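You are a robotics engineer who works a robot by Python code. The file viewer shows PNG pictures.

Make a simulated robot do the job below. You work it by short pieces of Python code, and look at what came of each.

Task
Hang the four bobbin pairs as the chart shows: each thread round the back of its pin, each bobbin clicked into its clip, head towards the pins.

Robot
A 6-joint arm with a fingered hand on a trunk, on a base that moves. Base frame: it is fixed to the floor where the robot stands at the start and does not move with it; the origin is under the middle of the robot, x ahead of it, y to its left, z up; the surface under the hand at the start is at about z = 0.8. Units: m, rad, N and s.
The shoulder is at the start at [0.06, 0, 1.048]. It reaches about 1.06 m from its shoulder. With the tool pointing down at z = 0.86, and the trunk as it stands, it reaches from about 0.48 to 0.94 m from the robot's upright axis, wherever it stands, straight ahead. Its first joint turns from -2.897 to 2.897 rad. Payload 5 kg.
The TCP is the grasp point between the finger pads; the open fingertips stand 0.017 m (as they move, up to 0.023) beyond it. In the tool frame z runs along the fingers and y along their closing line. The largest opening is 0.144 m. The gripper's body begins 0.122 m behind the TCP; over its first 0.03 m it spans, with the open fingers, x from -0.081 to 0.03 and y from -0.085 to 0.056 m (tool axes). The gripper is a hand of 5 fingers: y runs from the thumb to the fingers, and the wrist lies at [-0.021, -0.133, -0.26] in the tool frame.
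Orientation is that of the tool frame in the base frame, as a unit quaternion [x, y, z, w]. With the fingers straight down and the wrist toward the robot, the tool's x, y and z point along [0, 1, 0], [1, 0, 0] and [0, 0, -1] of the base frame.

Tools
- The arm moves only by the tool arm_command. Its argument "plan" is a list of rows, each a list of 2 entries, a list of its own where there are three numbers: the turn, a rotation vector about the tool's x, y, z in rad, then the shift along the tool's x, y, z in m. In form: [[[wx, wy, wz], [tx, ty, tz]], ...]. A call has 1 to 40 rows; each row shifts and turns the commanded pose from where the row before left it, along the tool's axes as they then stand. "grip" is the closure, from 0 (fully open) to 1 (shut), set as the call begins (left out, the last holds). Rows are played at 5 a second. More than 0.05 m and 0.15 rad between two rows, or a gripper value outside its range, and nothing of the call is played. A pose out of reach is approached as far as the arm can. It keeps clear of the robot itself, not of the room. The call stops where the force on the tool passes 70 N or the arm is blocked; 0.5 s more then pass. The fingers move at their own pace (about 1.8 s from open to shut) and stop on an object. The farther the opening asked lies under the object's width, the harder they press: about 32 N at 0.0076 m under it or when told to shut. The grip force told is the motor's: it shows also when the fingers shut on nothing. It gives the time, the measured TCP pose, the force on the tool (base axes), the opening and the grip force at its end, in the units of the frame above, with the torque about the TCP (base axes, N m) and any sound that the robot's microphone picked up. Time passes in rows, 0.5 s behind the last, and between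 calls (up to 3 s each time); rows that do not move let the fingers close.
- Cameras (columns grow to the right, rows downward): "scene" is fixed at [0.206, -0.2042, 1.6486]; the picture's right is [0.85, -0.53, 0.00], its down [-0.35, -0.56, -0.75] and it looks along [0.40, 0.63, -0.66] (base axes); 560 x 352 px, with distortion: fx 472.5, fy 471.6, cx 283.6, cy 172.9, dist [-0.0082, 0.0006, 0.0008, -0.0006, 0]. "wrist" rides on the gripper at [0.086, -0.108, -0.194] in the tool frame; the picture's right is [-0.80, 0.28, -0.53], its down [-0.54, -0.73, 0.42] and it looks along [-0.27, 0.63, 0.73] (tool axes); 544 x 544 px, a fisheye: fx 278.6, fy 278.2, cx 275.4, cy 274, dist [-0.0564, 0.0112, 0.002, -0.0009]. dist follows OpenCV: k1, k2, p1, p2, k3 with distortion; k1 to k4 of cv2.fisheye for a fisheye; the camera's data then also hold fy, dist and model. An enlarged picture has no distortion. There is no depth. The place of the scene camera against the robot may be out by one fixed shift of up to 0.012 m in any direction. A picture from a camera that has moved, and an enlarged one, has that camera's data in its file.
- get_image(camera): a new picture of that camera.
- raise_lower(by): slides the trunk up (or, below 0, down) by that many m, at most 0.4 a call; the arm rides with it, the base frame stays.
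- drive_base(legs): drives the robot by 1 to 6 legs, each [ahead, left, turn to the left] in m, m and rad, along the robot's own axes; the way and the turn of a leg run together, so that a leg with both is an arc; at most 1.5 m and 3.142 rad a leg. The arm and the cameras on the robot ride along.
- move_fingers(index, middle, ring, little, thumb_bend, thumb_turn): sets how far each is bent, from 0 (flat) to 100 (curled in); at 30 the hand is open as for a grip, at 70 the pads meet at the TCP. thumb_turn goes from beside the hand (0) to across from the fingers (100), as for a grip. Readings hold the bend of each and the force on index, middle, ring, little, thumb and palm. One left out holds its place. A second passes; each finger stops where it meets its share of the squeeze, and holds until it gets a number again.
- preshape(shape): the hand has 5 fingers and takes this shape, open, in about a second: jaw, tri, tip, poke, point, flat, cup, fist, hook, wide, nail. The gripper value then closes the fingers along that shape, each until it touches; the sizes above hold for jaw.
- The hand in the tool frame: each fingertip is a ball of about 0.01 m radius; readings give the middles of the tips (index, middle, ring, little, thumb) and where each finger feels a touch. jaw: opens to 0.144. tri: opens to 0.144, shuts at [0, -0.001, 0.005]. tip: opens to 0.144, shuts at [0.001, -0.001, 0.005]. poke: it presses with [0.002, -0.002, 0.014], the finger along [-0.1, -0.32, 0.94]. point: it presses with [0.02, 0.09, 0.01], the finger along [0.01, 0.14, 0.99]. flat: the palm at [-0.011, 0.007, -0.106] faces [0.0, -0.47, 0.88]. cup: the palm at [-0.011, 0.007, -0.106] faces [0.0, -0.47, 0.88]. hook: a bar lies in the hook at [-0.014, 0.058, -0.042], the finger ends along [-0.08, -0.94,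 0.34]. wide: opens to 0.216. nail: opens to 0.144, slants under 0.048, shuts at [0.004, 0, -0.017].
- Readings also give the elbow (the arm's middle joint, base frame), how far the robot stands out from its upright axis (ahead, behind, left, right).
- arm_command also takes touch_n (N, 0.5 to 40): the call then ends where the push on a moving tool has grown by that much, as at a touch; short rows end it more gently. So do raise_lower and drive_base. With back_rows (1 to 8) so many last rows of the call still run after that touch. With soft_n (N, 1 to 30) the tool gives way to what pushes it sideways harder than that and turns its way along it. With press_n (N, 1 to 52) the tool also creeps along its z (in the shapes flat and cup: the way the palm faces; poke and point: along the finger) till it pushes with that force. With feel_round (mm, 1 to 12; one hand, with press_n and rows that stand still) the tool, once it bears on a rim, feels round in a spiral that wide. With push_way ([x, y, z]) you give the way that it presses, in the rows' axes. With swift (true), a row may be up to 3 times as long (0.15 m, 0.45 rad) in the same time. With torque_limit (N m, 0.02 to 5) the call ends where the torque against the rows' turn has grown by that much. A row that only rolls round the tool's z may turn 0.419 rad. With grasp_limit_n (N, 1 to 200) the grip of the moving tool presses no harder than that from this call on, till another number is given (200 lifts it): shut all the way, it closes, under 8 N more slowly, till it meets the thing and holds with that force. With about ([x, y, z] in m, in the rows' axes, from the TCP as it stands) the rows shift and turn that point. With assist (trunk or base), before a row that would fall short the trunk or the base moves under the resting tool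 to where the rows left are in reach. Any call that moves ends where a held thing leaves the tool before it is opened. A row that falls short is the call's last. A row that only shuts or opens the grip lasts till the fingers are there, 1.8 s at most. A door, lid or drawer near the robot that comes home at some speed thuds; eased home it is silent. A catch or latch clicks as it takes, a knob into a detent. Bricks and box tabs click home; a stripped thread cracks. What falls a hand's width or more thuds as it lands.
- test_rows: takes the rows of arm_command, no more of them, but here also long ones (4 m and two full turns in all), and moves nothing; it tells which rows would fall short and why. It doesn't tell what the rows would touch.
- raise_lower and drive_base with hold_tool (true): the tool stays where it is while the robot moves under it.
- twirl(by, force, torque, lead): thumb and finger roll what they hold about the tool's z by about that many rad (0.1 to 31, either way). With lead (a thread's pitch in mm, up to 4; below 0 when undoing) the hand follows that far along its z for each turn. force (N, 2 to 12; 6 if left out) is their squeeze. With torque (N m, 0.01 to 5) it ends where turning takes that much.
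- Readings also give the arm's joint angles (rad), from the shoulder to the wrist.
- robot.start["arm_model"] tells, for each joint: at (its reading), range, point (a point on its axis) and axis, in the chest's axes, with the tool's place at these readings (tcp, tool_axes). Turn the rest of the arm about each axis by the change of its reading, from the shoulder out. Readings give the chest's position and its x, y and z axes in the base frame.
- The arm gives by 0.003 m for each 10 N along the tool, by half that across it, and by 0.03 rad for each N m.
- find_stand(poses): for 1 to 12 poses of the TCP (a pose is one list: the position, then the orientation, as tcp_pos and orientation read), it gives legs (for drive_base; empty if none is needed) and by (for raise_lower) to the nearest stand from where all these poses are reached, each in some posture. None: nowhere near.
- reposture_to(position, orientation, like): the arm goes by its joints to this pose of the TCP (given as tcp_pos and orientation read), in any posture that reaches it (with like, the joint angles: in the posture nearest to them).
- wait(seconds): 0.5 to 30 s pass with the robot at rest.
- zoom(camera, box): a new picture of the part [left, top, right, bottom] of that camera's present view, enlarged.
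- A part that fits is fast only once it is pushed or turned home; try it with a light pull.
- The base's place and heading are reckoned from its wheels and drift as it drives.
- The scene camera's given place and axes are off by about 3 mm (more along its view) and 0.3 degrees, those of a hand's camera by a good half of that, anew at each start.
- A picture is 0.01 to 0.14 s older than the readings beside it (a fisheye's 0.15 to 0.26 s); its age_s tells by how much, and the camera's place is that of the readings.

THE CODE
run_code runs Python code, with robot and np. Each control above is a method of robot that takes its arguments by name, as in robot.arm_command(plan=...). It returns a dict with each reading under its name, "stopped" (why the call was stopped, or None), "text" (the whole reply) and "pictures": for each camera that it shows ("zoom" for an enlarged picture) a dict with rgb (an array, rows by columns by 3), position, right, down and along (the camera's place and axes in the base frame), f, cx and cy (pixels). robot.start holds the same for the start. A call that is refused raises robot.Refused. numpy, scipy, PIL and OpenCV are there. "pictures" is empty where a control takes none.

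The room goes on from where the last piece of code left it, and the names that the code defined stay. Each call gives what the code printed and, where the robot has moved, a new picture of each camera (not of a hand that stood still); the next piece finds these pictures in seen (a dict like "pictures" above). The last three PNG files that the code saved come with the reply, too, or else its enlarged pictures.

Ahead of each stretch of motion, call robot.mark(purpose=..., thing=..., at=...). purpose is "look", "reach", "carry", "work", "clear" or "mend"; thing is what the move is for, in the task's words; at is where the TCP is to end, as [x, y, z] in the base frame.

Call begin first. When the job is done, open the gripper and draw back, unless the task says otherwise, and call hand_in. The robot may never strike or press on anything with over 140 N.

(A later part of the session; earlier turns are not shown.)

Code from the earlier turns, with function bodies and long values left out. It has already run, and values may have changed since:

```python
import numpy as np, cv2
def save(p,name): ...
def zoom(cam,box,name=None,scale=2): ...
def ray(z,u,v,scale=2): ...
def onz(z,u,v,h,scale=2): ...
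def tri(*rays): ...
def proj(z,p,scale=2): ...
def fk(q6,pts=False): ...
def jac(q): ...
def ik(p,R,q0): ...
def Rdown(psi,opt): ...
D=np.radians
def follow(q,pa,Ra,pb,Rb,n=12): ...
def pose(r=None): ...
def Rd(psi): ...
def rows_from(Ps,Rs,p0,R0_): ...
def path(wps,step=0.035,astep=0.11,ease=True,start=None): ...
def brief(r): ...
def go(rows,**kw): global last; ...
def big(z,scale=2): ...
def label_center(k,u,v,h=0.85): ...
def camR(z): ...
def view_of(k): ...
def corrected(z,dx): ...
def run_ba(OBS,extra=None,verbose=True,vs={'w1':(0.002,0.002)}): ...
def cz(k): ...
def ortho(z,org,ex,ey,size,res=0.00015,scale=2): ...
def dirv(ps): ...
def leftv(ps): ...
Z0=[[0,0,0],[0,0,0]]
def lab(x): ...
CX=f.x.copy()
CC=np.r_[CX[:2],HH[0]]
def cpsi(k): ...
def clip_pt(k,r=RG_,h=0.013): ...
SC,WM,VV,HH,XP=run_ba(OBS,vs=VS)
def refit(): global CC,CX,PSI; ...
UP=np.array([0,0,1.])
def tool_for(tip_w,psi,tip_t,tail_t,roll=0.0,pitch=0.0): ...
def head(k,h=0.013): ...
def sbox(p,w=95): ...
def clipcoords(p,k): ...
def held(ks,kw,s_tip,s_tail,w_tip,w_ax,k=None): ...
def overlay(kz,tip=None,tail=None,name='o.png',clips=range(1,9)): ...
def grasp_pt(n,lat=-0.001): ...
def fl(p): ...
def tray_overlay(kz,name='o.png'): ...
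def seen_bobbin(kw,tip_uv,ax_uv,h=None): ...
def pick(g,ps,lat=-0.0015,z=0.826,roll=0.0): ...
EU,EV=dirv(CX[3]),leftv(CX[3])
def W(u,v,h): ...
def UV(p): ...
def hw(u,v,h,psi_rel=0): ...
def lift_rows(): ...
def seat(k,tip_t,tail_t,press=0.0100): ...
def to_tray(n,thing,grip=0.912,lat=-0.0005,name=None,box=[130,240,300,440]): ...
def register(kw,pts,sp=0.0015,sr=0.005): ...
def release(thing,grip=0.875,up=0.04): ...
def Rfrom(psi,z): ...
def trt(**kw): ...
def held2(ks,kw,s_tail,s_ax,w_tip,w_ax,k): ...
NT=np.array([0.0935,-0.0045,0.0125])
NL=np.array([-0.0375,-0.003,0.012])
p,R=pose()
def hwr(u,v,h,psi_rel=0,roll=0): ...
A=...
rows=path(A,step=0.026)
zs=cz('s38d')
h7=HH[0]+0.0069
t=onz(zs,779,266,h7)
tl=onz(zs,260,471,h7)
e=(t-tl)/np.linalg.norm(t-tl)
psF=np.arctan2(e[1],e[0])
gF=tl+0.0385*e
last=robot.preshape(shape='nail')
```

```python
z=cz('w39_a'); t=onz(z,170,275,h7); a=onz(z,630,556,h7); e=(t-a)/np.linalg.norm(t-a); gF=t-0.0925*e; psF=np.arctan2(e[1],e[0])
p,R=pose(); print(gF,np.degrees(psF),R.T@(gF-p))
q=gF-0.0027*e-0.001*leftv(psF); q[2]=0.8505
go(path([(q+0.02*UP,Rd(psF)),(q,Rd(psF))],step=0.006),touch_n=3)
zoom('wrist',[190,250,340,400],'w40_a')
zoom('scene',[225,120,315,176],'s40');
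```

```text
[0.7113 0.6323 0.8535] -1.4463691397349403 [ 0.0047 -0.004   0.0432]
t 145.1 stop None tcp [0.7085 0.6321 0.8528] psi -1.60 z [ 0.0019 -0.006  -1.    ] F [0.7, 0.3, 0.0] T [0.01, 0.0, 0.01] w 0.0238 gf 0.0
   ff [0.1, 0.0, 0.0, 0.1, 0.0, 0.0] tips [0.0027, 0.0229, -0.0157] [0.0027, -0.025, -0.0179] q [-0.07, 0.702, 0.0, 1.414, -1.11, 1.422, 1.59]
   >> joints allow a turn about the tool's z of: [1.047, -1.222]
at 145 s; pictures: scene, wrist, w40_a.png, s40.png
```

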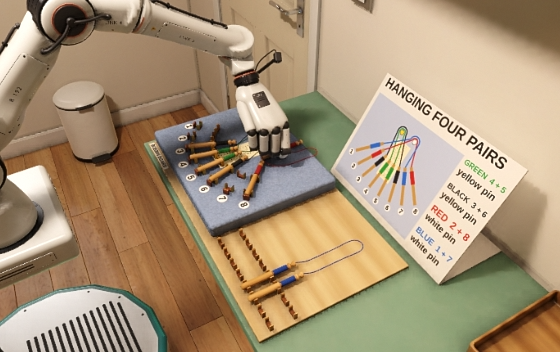

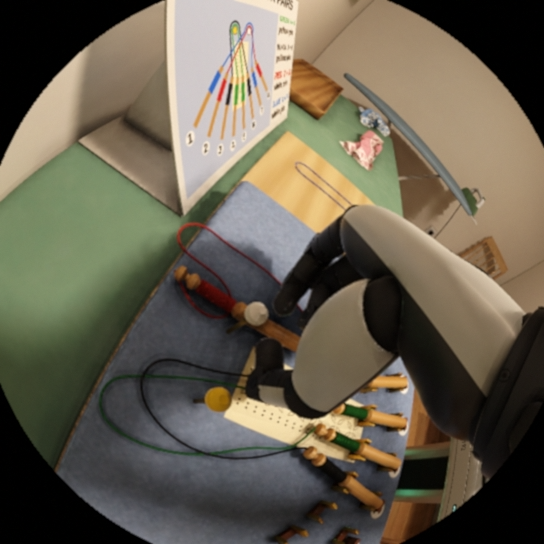

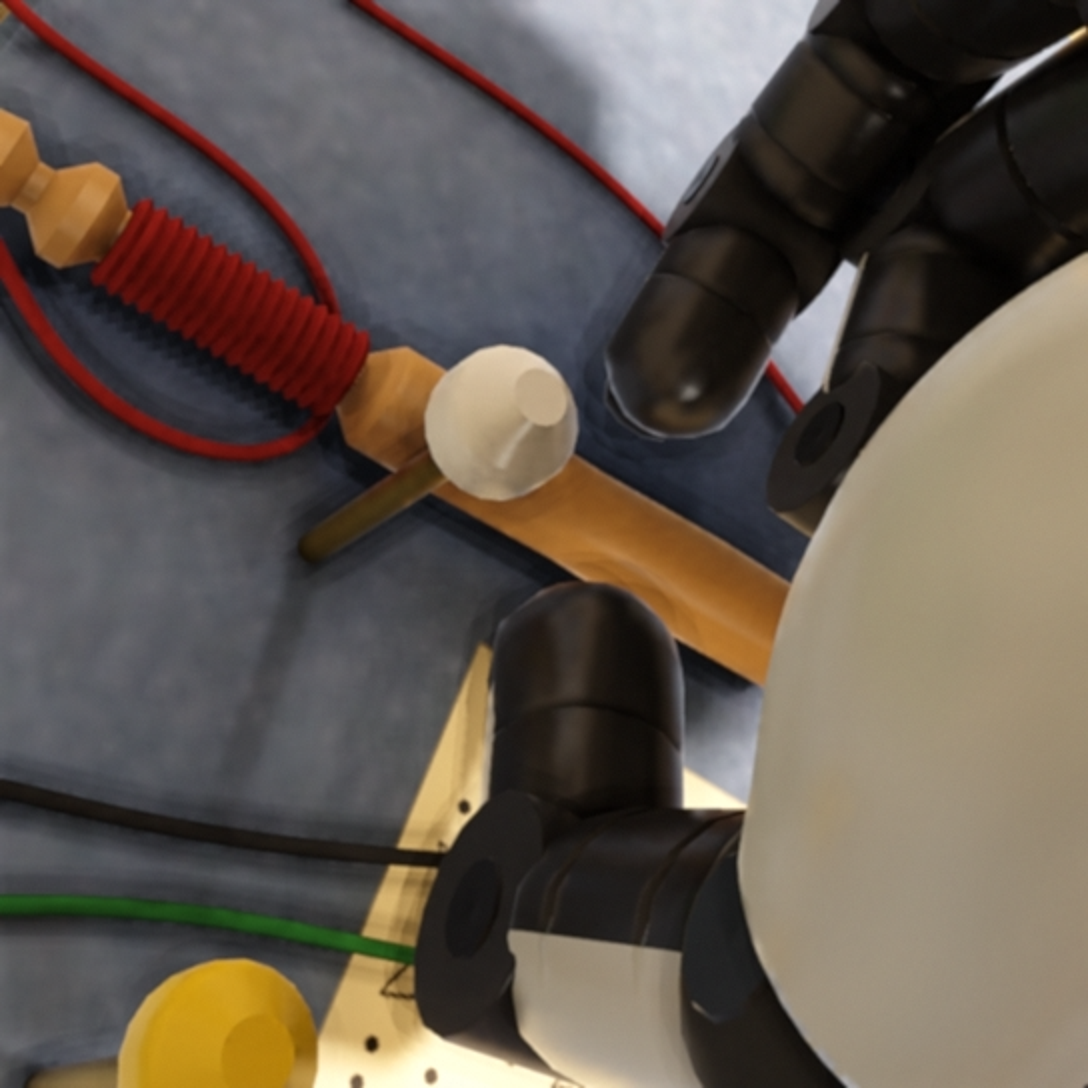

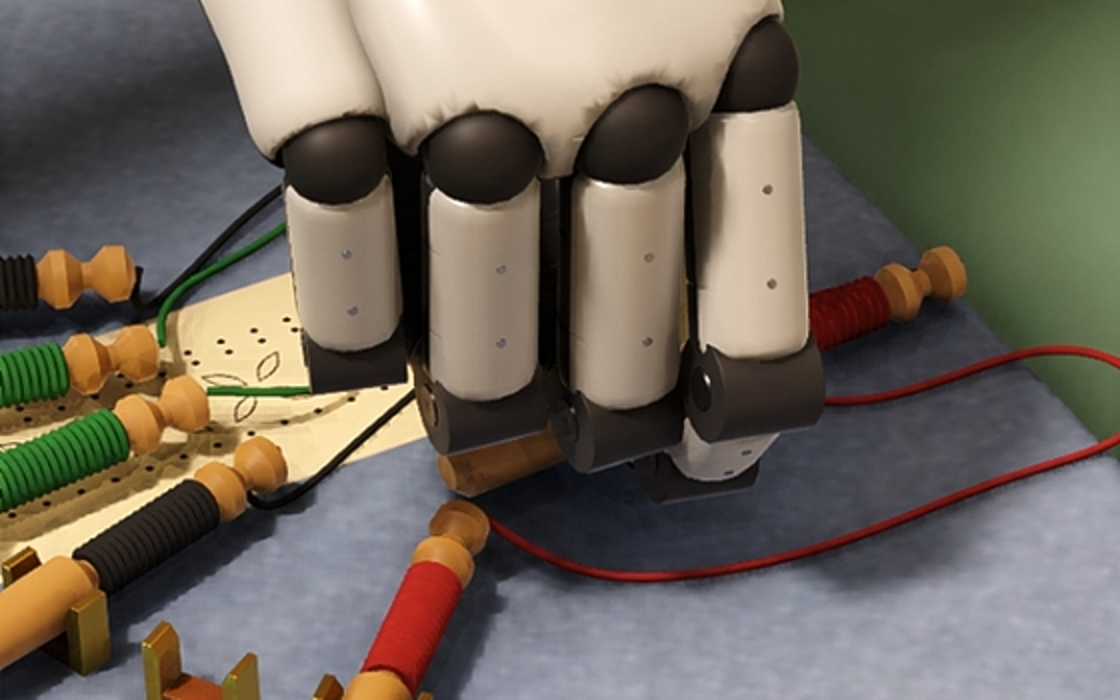

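```python
go([Z0]*6,press_n=3)
```

```text
t 146.6 stop None tcp [0.7088 0.6312 0.8441] psi -1.60 z [ 0.0019 -0.006  -1.    ] F [0.1, 0.5, 0.2] T [0.05, 0.03, -0.02] w 0.0238 gf 0.2
   ff [0.0, 0.0, 0.0, 0.0, 0.0, 0.0] tips [0.0027, 0.0229, -0.0157] [0.0027, -0.025, -0.0179] q [-0.068, 0.712, 0.0, 1.417, -1.108, 1.41, 1.604]
   >> mean force: [0.02, 0.14, -0.18]
   >> joints allow a turn about the tool's z of: [1.047, -1.222]
at 147 s; pictures: scene, wrist
```

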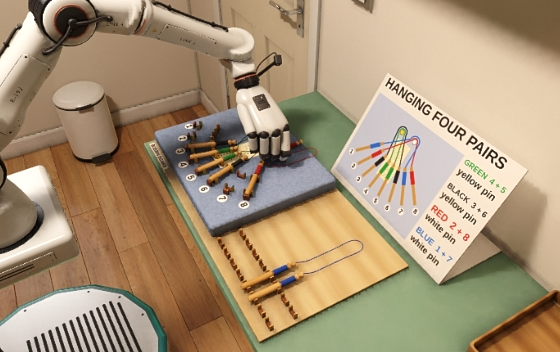

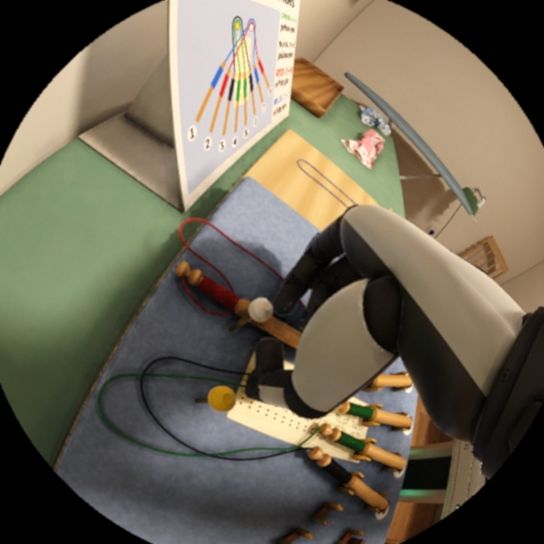

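```python
go([Z0]*6,press_n=3)
zoom('wrist',[190,250,340,400],'w41_a');
```

```text
t 148.0 stop None tcp [0.7091 0.6322 0.8431] psi -1.60 z [ 0.0019 -0.006  -1.    ] F [-1.7, 0.1, 3.5] T [-0.07, -0.06, -0.02] w 0.0247 gf 0.1
   ff [3.6, 0.0, 0.1, 0.1, 0.1, 0.0] tips [0.0033, 0.0222, -0.0162] [0.0027, -0.025, -0.0179] q [-0.07, 0.717, 0.0, 1.415, -1.11, 1.407, 1.611]
   >> mean force: [-1.18, -0.12, 1.91]
   >> touch: [[0.0099, 0.015, -0.0062], -, -, -, -]
   >> joints allow a turn about the tool's z of: [1.047, -1.222]
at 148 s; pictures: scene, wrist, w41_a.png
```

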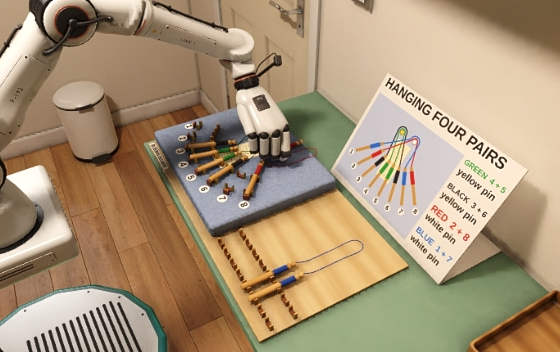

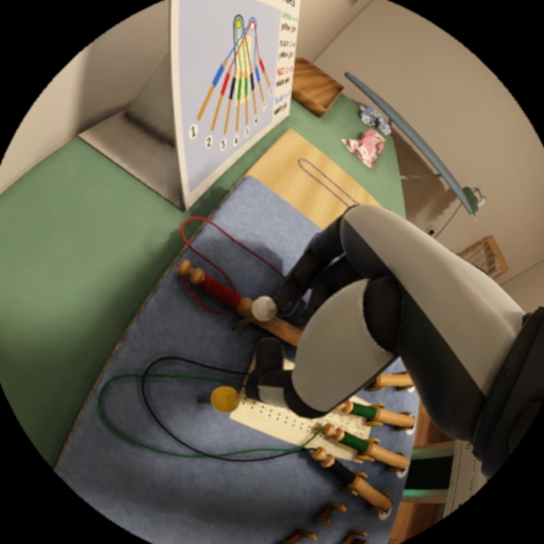

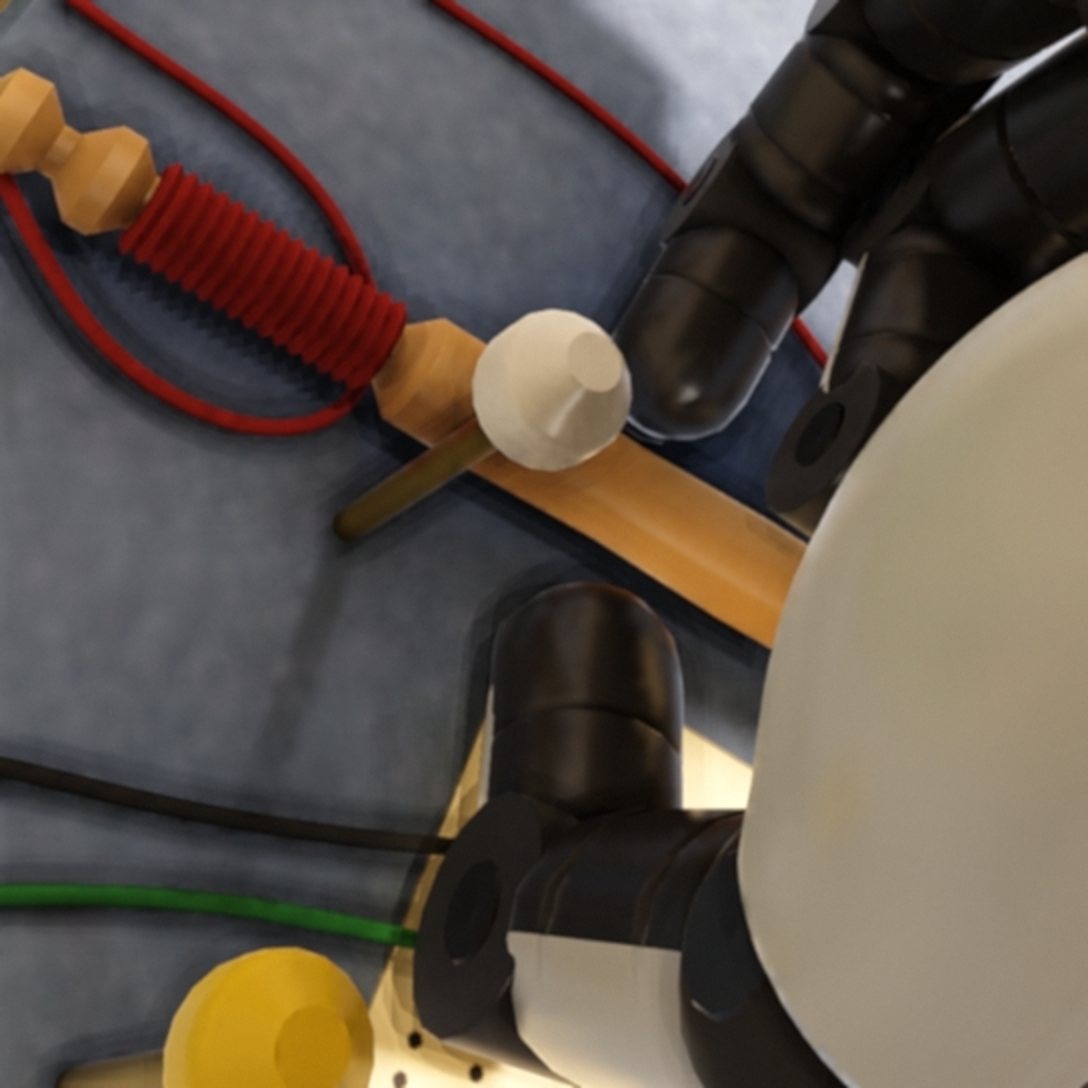

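```python
go([Z0]*5,grip=1.0,grasp_limit_n=5,press_n=3)
zoom('wrist',[190,250,340,400],'w42_a');
```

```text
t 150.5 stop None tcp [0.7087 0.6323 0.8429] psi -1.60 z [ 0.0019 -0.006  -1.    ] F [-0.2, -0.6, 1.5] T [-0.02, -0.04, -0.02] w 0.0096 gf 5.2
   ff [6.1, 0.1, 0.1, 0.0, 3.7, 0.1] tips [0.0049, 0.0127, -0.0161] [0.003, -0.0169, -0.0183] q [-0.07, 0.714, 0.0, 1.419, -1.108, 1.403, 1.613]
   >> mean force: [-0.95, -0.09, 3.51]
   >> touch: [[0.0062, 0.0061, -0.0129], -, -, -, [0.0031, -0.0079, -0.0147]]
   >> joints allow a turn about the tool's z of: [1.047, -1.222]
at 151 s; pictures: scene, wrist, w42_a.png
```

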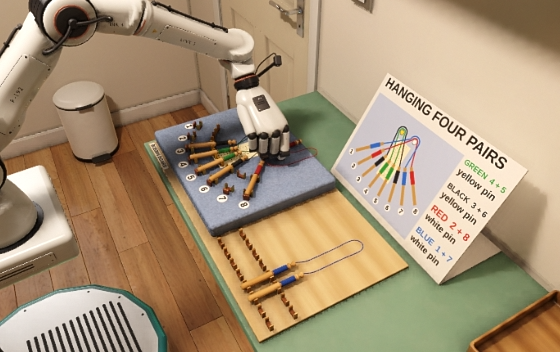

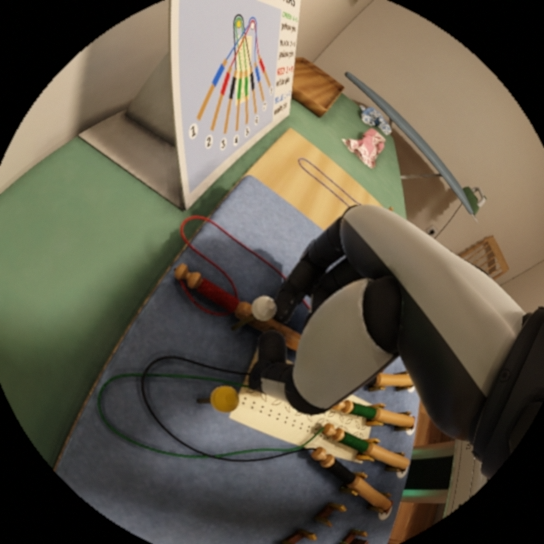

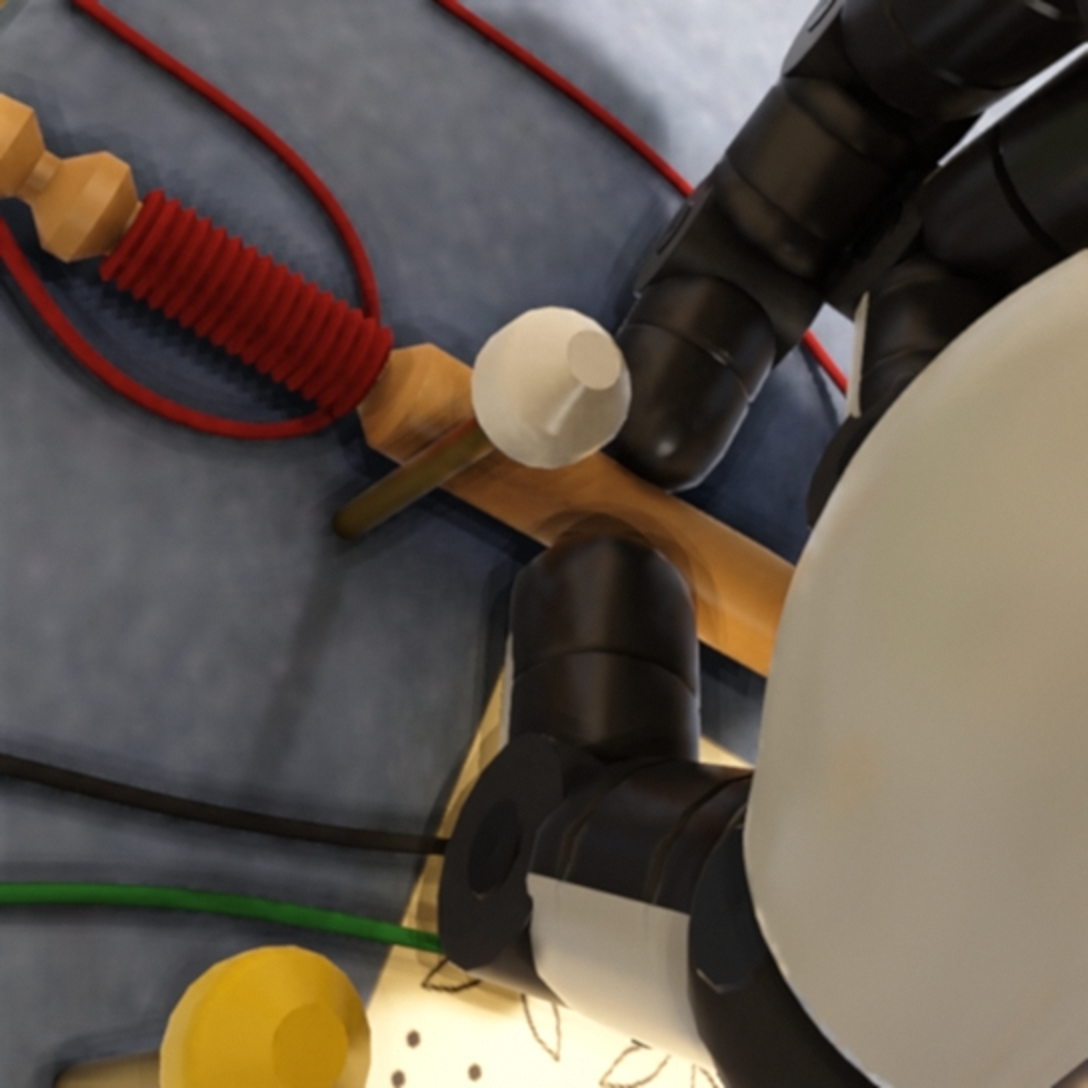

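```python
go([[[0,0,0],[0,0,-0.008]]]*2+[Z0,Z0])
zoom('wrist',[150,240,330,420],'w43_a')
zoom('scene',[225,120,315,176],'s43');
```

```text
t 151.4 stop None tcp [0.708  0.6305 0.858 ] psi -1.60 z [-0.0001 -0.004  -1.    ] F [0.4, -0.3, -0.2] T [-0.03, 0.01, 0.02] w 0.008 gf 5.1
   ff [4.0, 0.0, 0.0, 0.0, 3.9, 0.0] tips [0.0049, 0.0127, -0.0161] [0.003, -0.0169, -0.0183] q [-0.068, 0.695, 0.0, 1.414, -1.11, 1.431, 1.581]
   >> mean force: [-1.19, 0.11, 0.1]
   >> touch: [[0.0043, 0.0069, -0.0147], -, -, -, [0.0032, -0.0081, -0.0137]]
   >> joints allow a turn about the tool's z of: [1.047, -1.222]
at 151 s; pictures: scene, wrist, w43_a.png, s43.png
```

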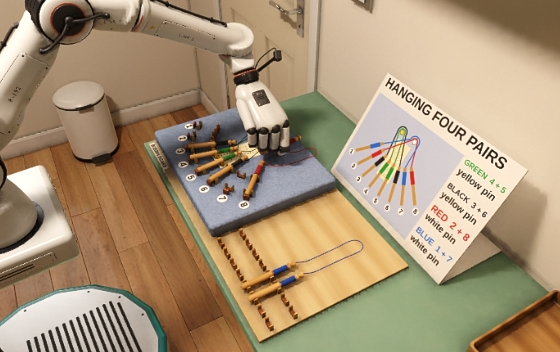

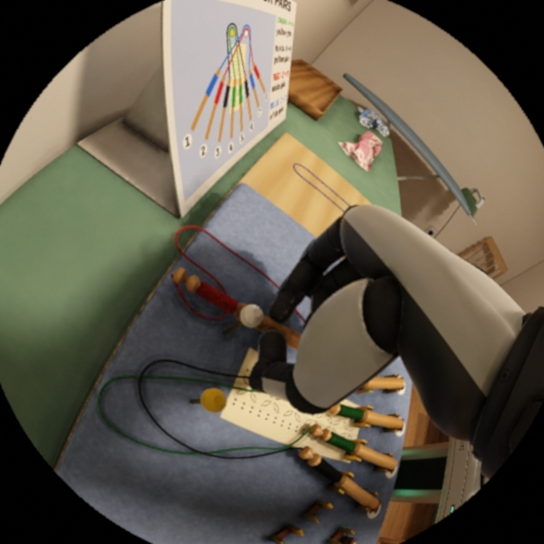

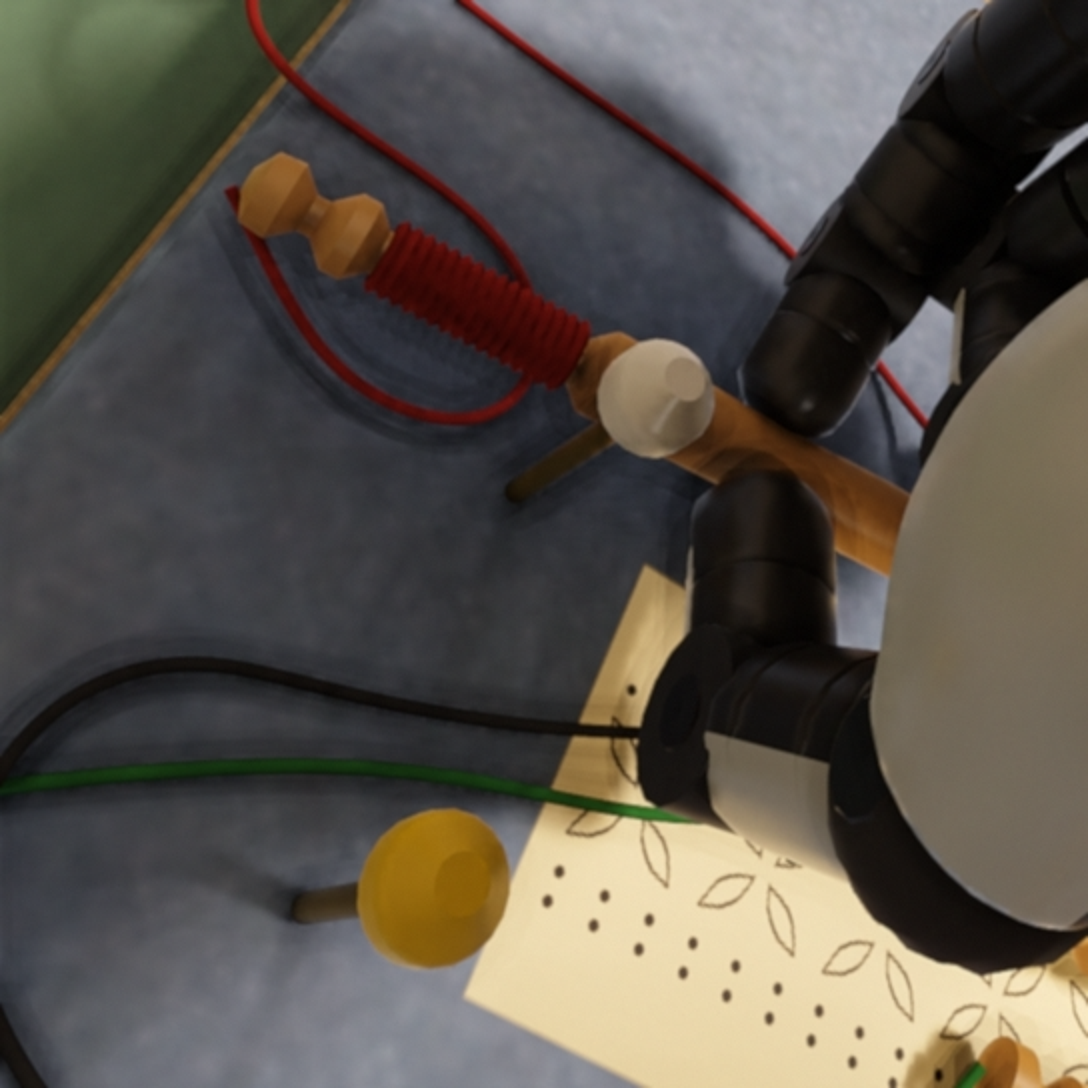

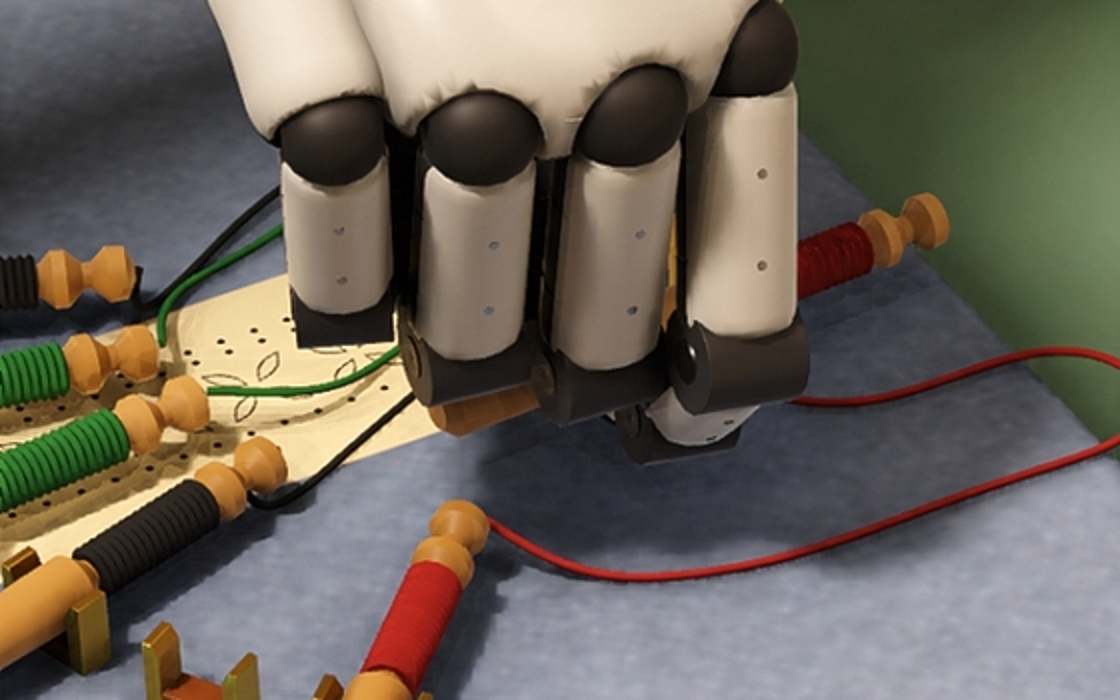

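```python
t,tl,tip_t,tail_t=held('s43','w43_a',(948,215),(438,418),(233,190),(860,512))
print(UV(t),UV(tl))
overlay('w43_a',t,tl,'o1.png',clips=[])
```

```text
tip [0.8035 0.6356 0.8646] err 0.0004 tail [0.6711 0.6307 0.8682] len 0.1326 
 tool: tip [ 0.0954 -0.0077 -0.0066] tail [-0.0369  0.0009 -0.0102]
[ 0.0631 -0.0406  0.018 ] [-0.0688 -0.0531  0.0216]
at 151 s; pictures: o1.png
```

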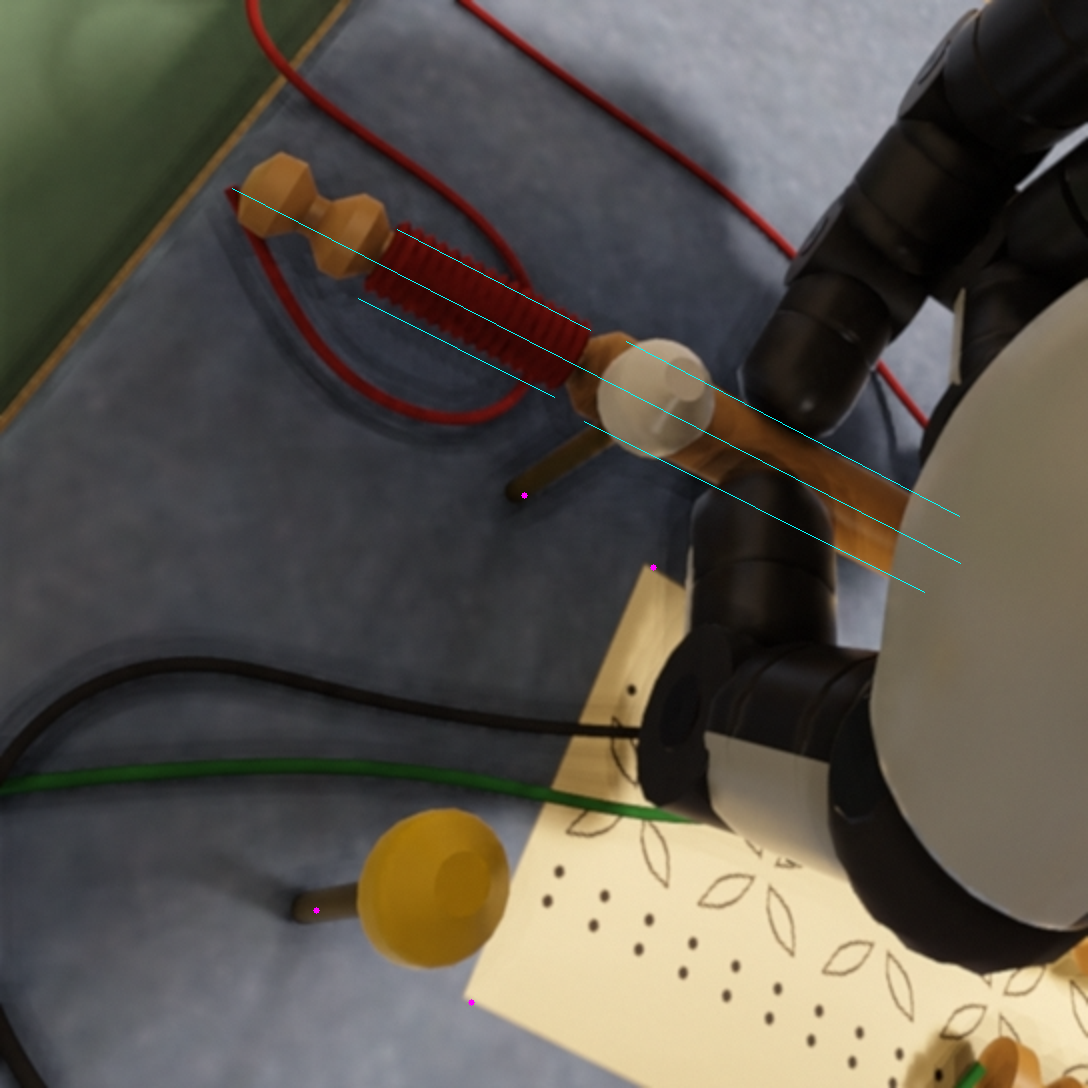

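```python
NT,NL=tip_t.copy(),tail_t.copy()
robot.mark(purpose='carry',thing='second red bobbin, thread round the white pin',at=fl(tool_for(head(2),cpsi(2),NT,NL)[0]))
p,R=pose()
A=[(p-0.009*EV+0.008*UP,R),(p-0.012*EV+0.05*UP-0.002*EU,R),hw(0.058,-0.05,0.13,3),hw(0.052,-0.03,0.168,0),hw(0.03,0.0,0.148,-4),hw(-0.005,0.006,0.115,-10)]
rows=path(A,step=0.013); print(len(rows))
go(rows)
zoom('scene',[215,85,335,175],'s44')
zoom('wrist',[110,230,310,430],'w44_a');
```

```text
22
t 156.2 stop None tcp [0.645  0.7089 0.9532] psi -16.80 z [ 0.024  -0.0015 -0.9997] F [-0.3, 0.1, -0.7] T [0.02, -0.03, 0.02] w 0.008 gf 5.2
   ff [4.1, 0.0, 0.0, 0.0, 3.8, 0.0] tips [0.0049, 0.0127, -0.0161] [0.003, -0.0169, -0.0183] q [-0.197, 0.525, 0.0, 1.436, -1.14, 1.829, 1.634]
   >> touch: [[0.0039, 0.0065, -0.0141], -, -, -, [0.0025, -0.0075, -0.015]]
   >> joints allow a turn about the tool's z of: [2.094, -1.571]
at 156 s; pictures: scene, wrist, s44.png, w44_a.png
```

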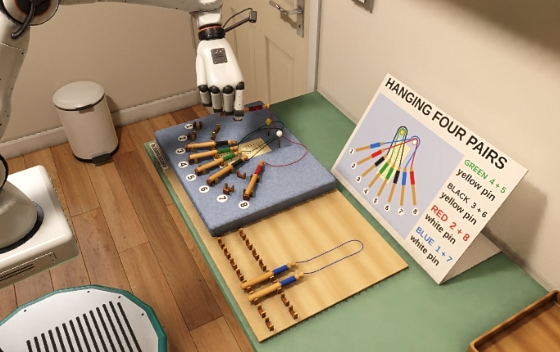

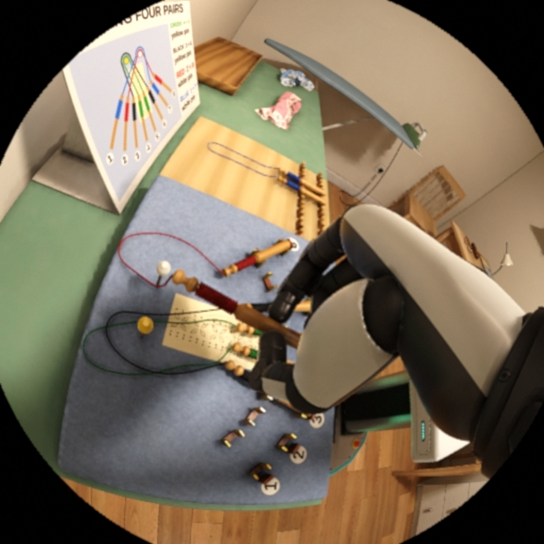

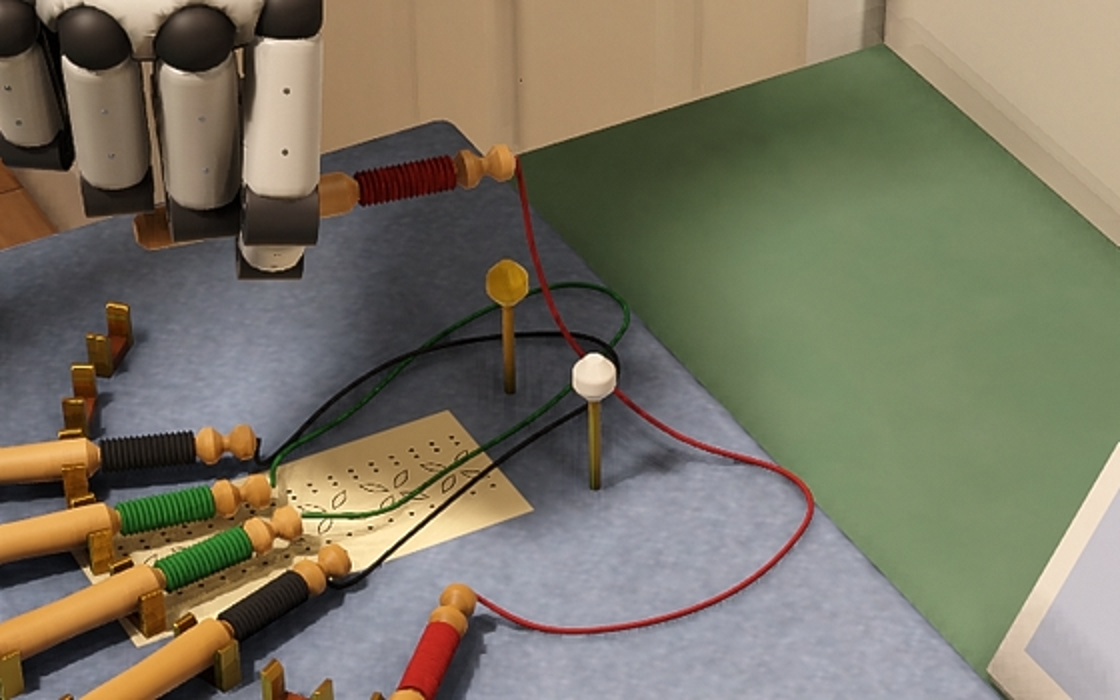

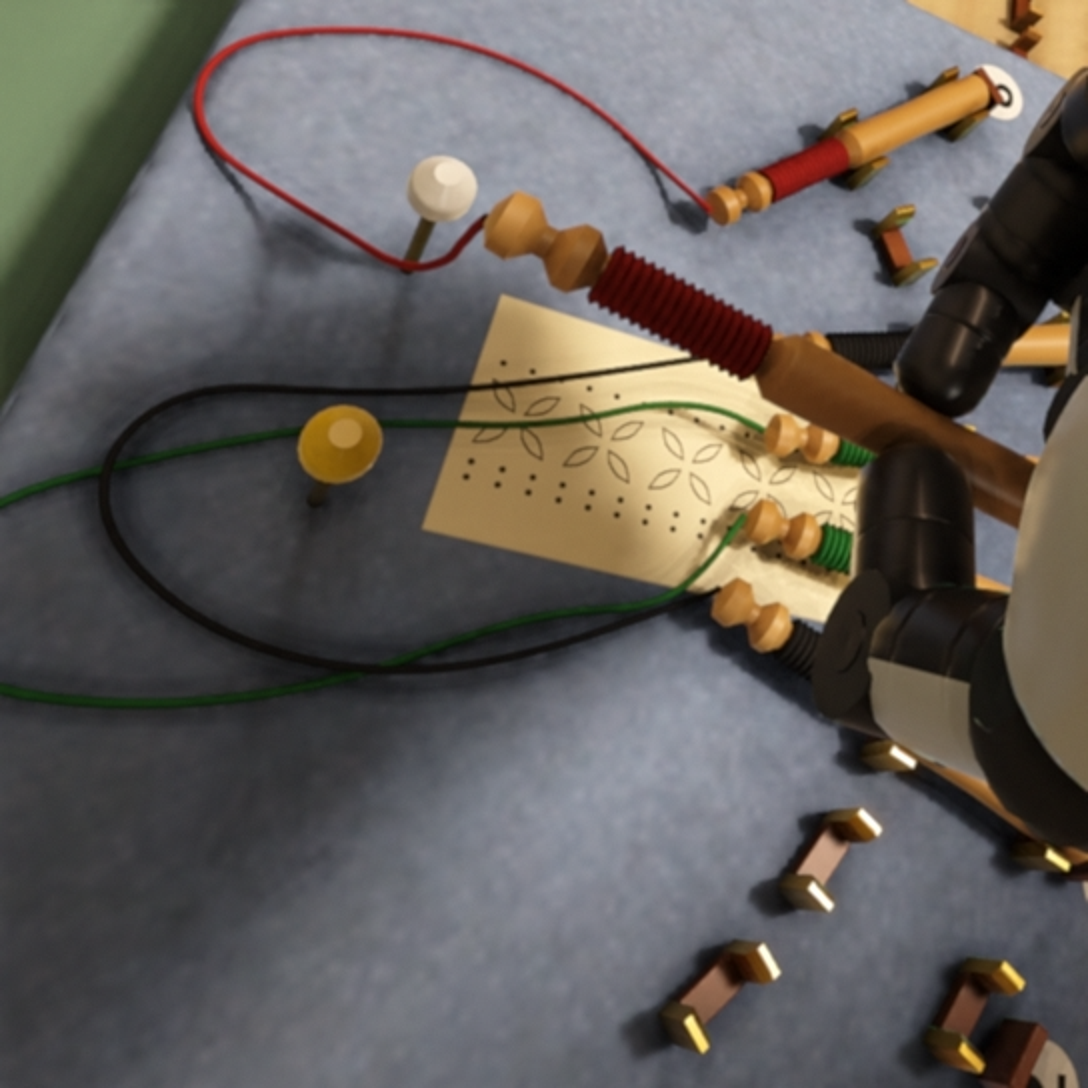

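```python
A=[hw(-0.028,0.018,0.078,-18),hw(-0.062,0.038,0.05,-28),tool_for(head(2,0.036),cpsi(2),NT,NL)]
rows=path(A,step=0.014,astep=0.05); print(len(rows))
go(rows)
zoom('scene',sbox(CC-0.165*dirv(cpsi(2))+0.025*UP),'s45')
zoom('wrist',[150,240,330,420],'w45_a')
zoom('scene',[215,105,335,180],'s45b');
```

```text
12
t 159.1 stop None tcp [0.5816 0.7937 0.8728] psi -39.77 z [ 0.025  -0.0133 -0.9996] F [-1.0, 1.1, -0.3] T [0.01, 0.03, 0.01] w 0.0076 gf 4.8
   ff [4.2, 0.0, 0.0, 0.0, 4.0, 0.0] tips [0.0049, 0.0127, -0.0161] [0.003, -0.017, -0.0172] q [-0.314, 0.63, 0.0, 1.475, -0.967, 1.932, 2.058]
   >> touch: [[0.0041, 0.005, -0.015], -, -, -, [0.0029, -0.0083, -0.0154]]
   >> joints allow a turn about the tool's z of: [1.396, -2.094]
at 159 s; pictures: scene, wrist, s45.png, w45_a.png, s45b.png
```

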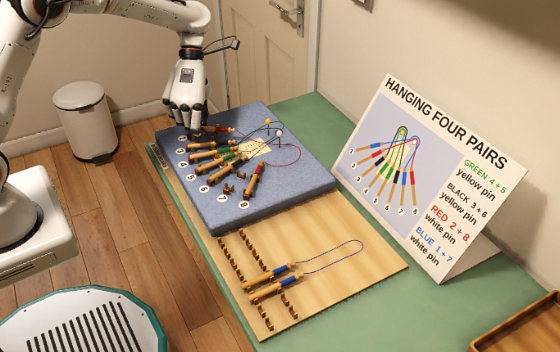

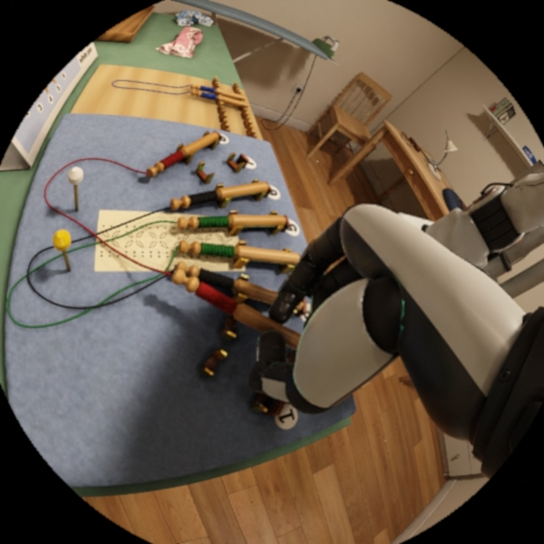

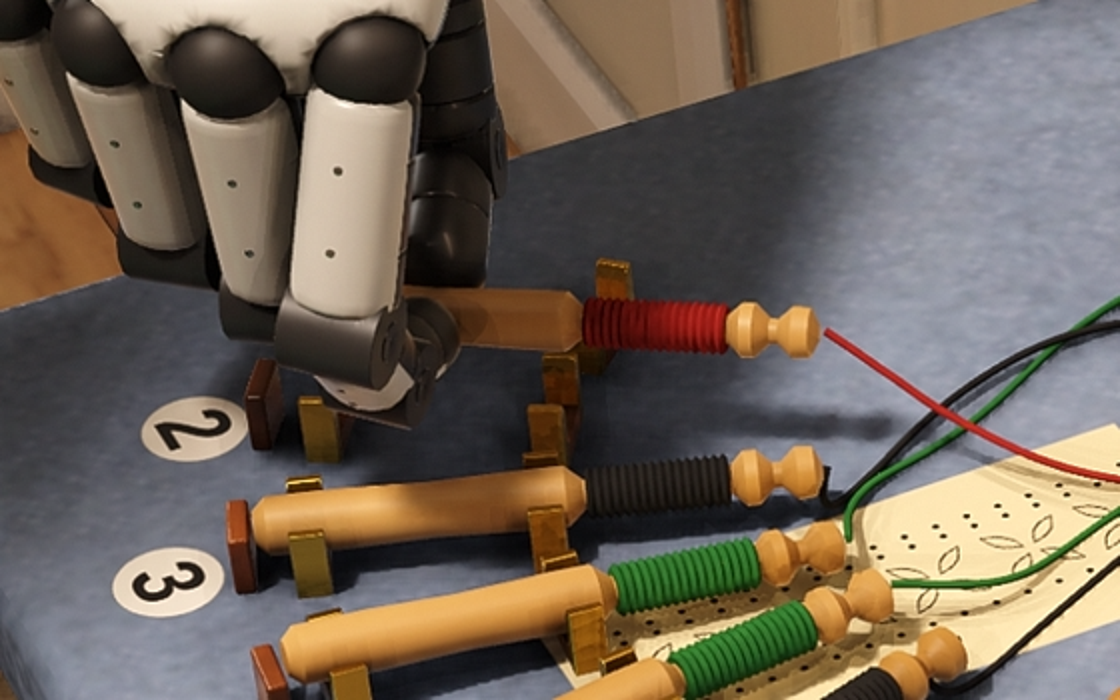

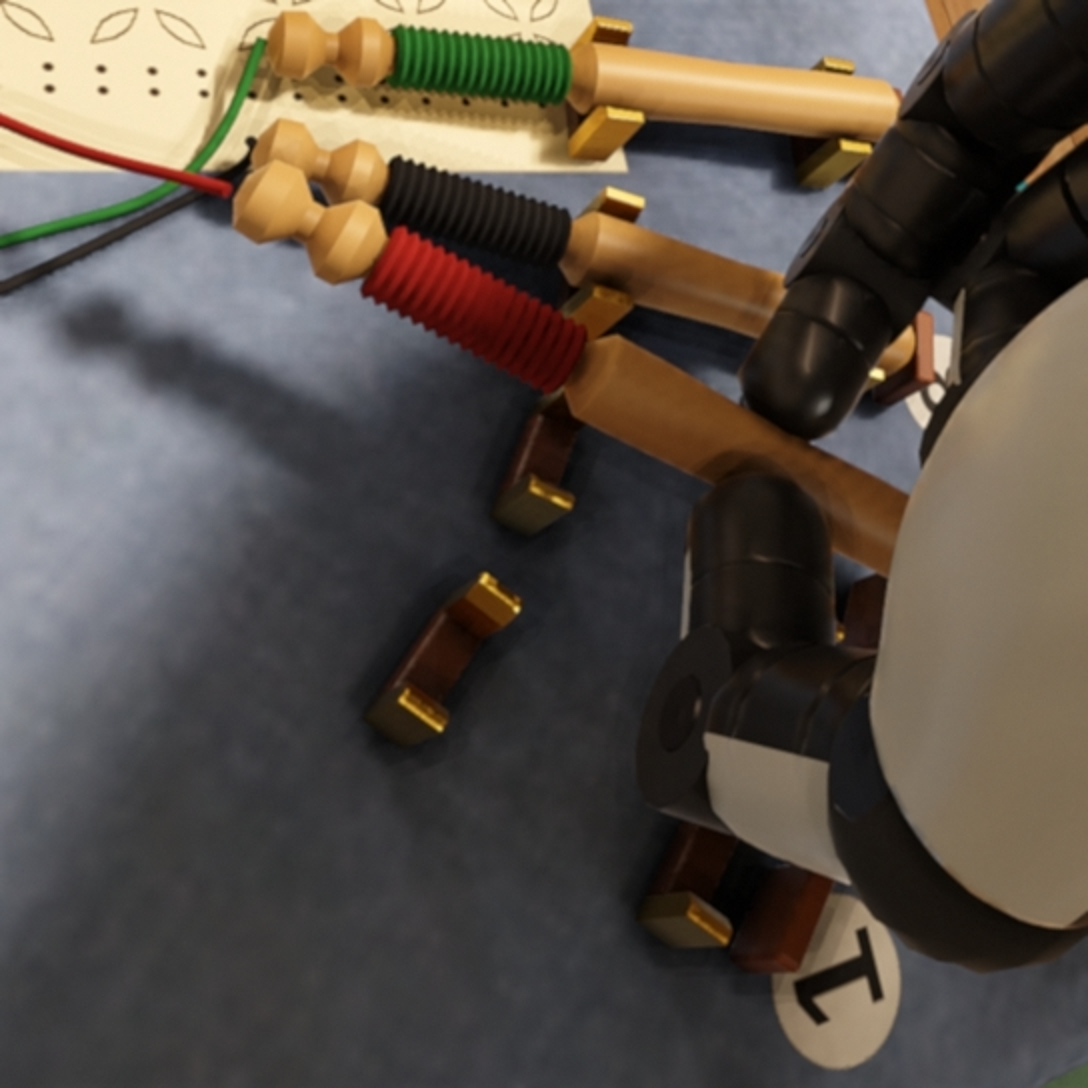

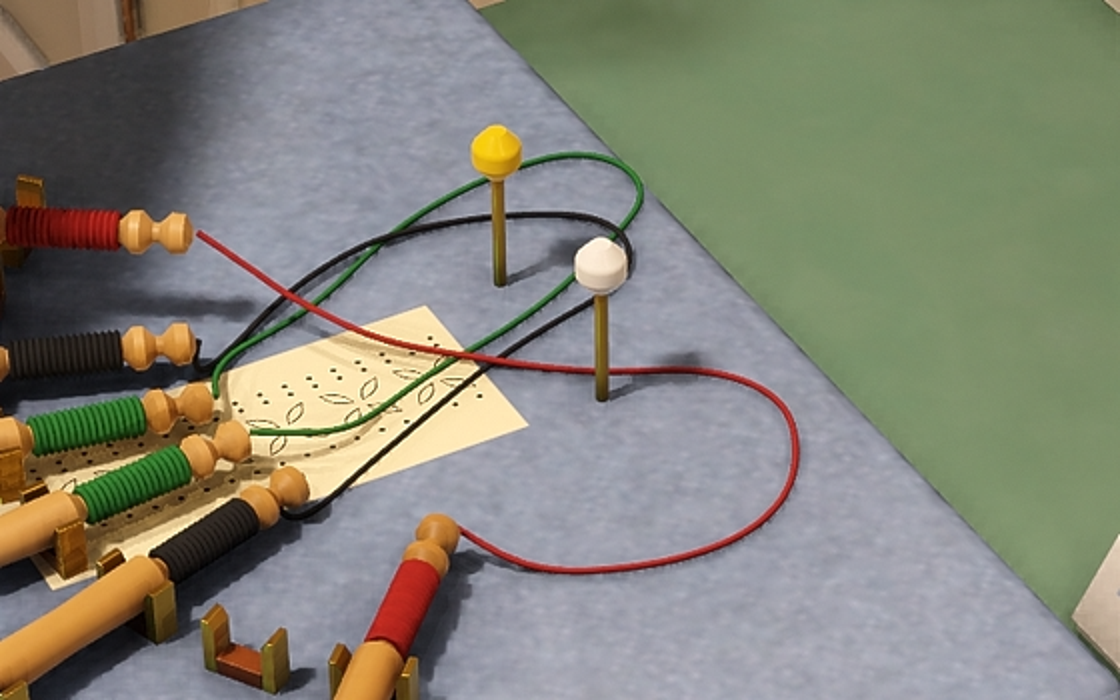

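```python
def held3(ks,kw,s_tip,s_ax,w_tip,w_ax,k):
    zs,zw=cz(ks),cz(kw)
    t,e=tri(ray(zs,*s_tip),ray(zw,*w_tip))
    n=np.cross(ray(zw,*w_tip)[1],ray(zw,*w_ax)[1]); m=np.cross(ray(zs,*s_tip)[1],ray(zs,*s_ax)[1]); a=np.cross(n,m); a/=np.linalg.norm(a)
    if a@dirv(cpsi(k))<0: a=-a
    tl=t-0.131*a; p,R=pose()
    print('err %.4f'%e[0],'clip: tip',clipcoords(t,k),'tail',clipcoords(tl,k),'tool',R.T@(t-p),R.T@(tl-p))
    return t,tl,R.T@(t-p),R.T@(tl-p)
t,tl,tip_t,tail_t=held3('s45','w45_a',(826,333),(550,321),(229,190),(650,404),2)
overlay('w45_a',t,tl,'o1.png'); overlay('s45',t,tl,'o2.png')
```

```text
err 0.0003 clip: tip [ 0.1027 -0.0007  0.0348] tail [ 0.2337 -0.0007  0.0362] tool [ 0.0946 -0.0079 -0.0059] [-0.0359  0.0011 -0.0109]
at 159 s; pictures: o1.png, o2.png
```

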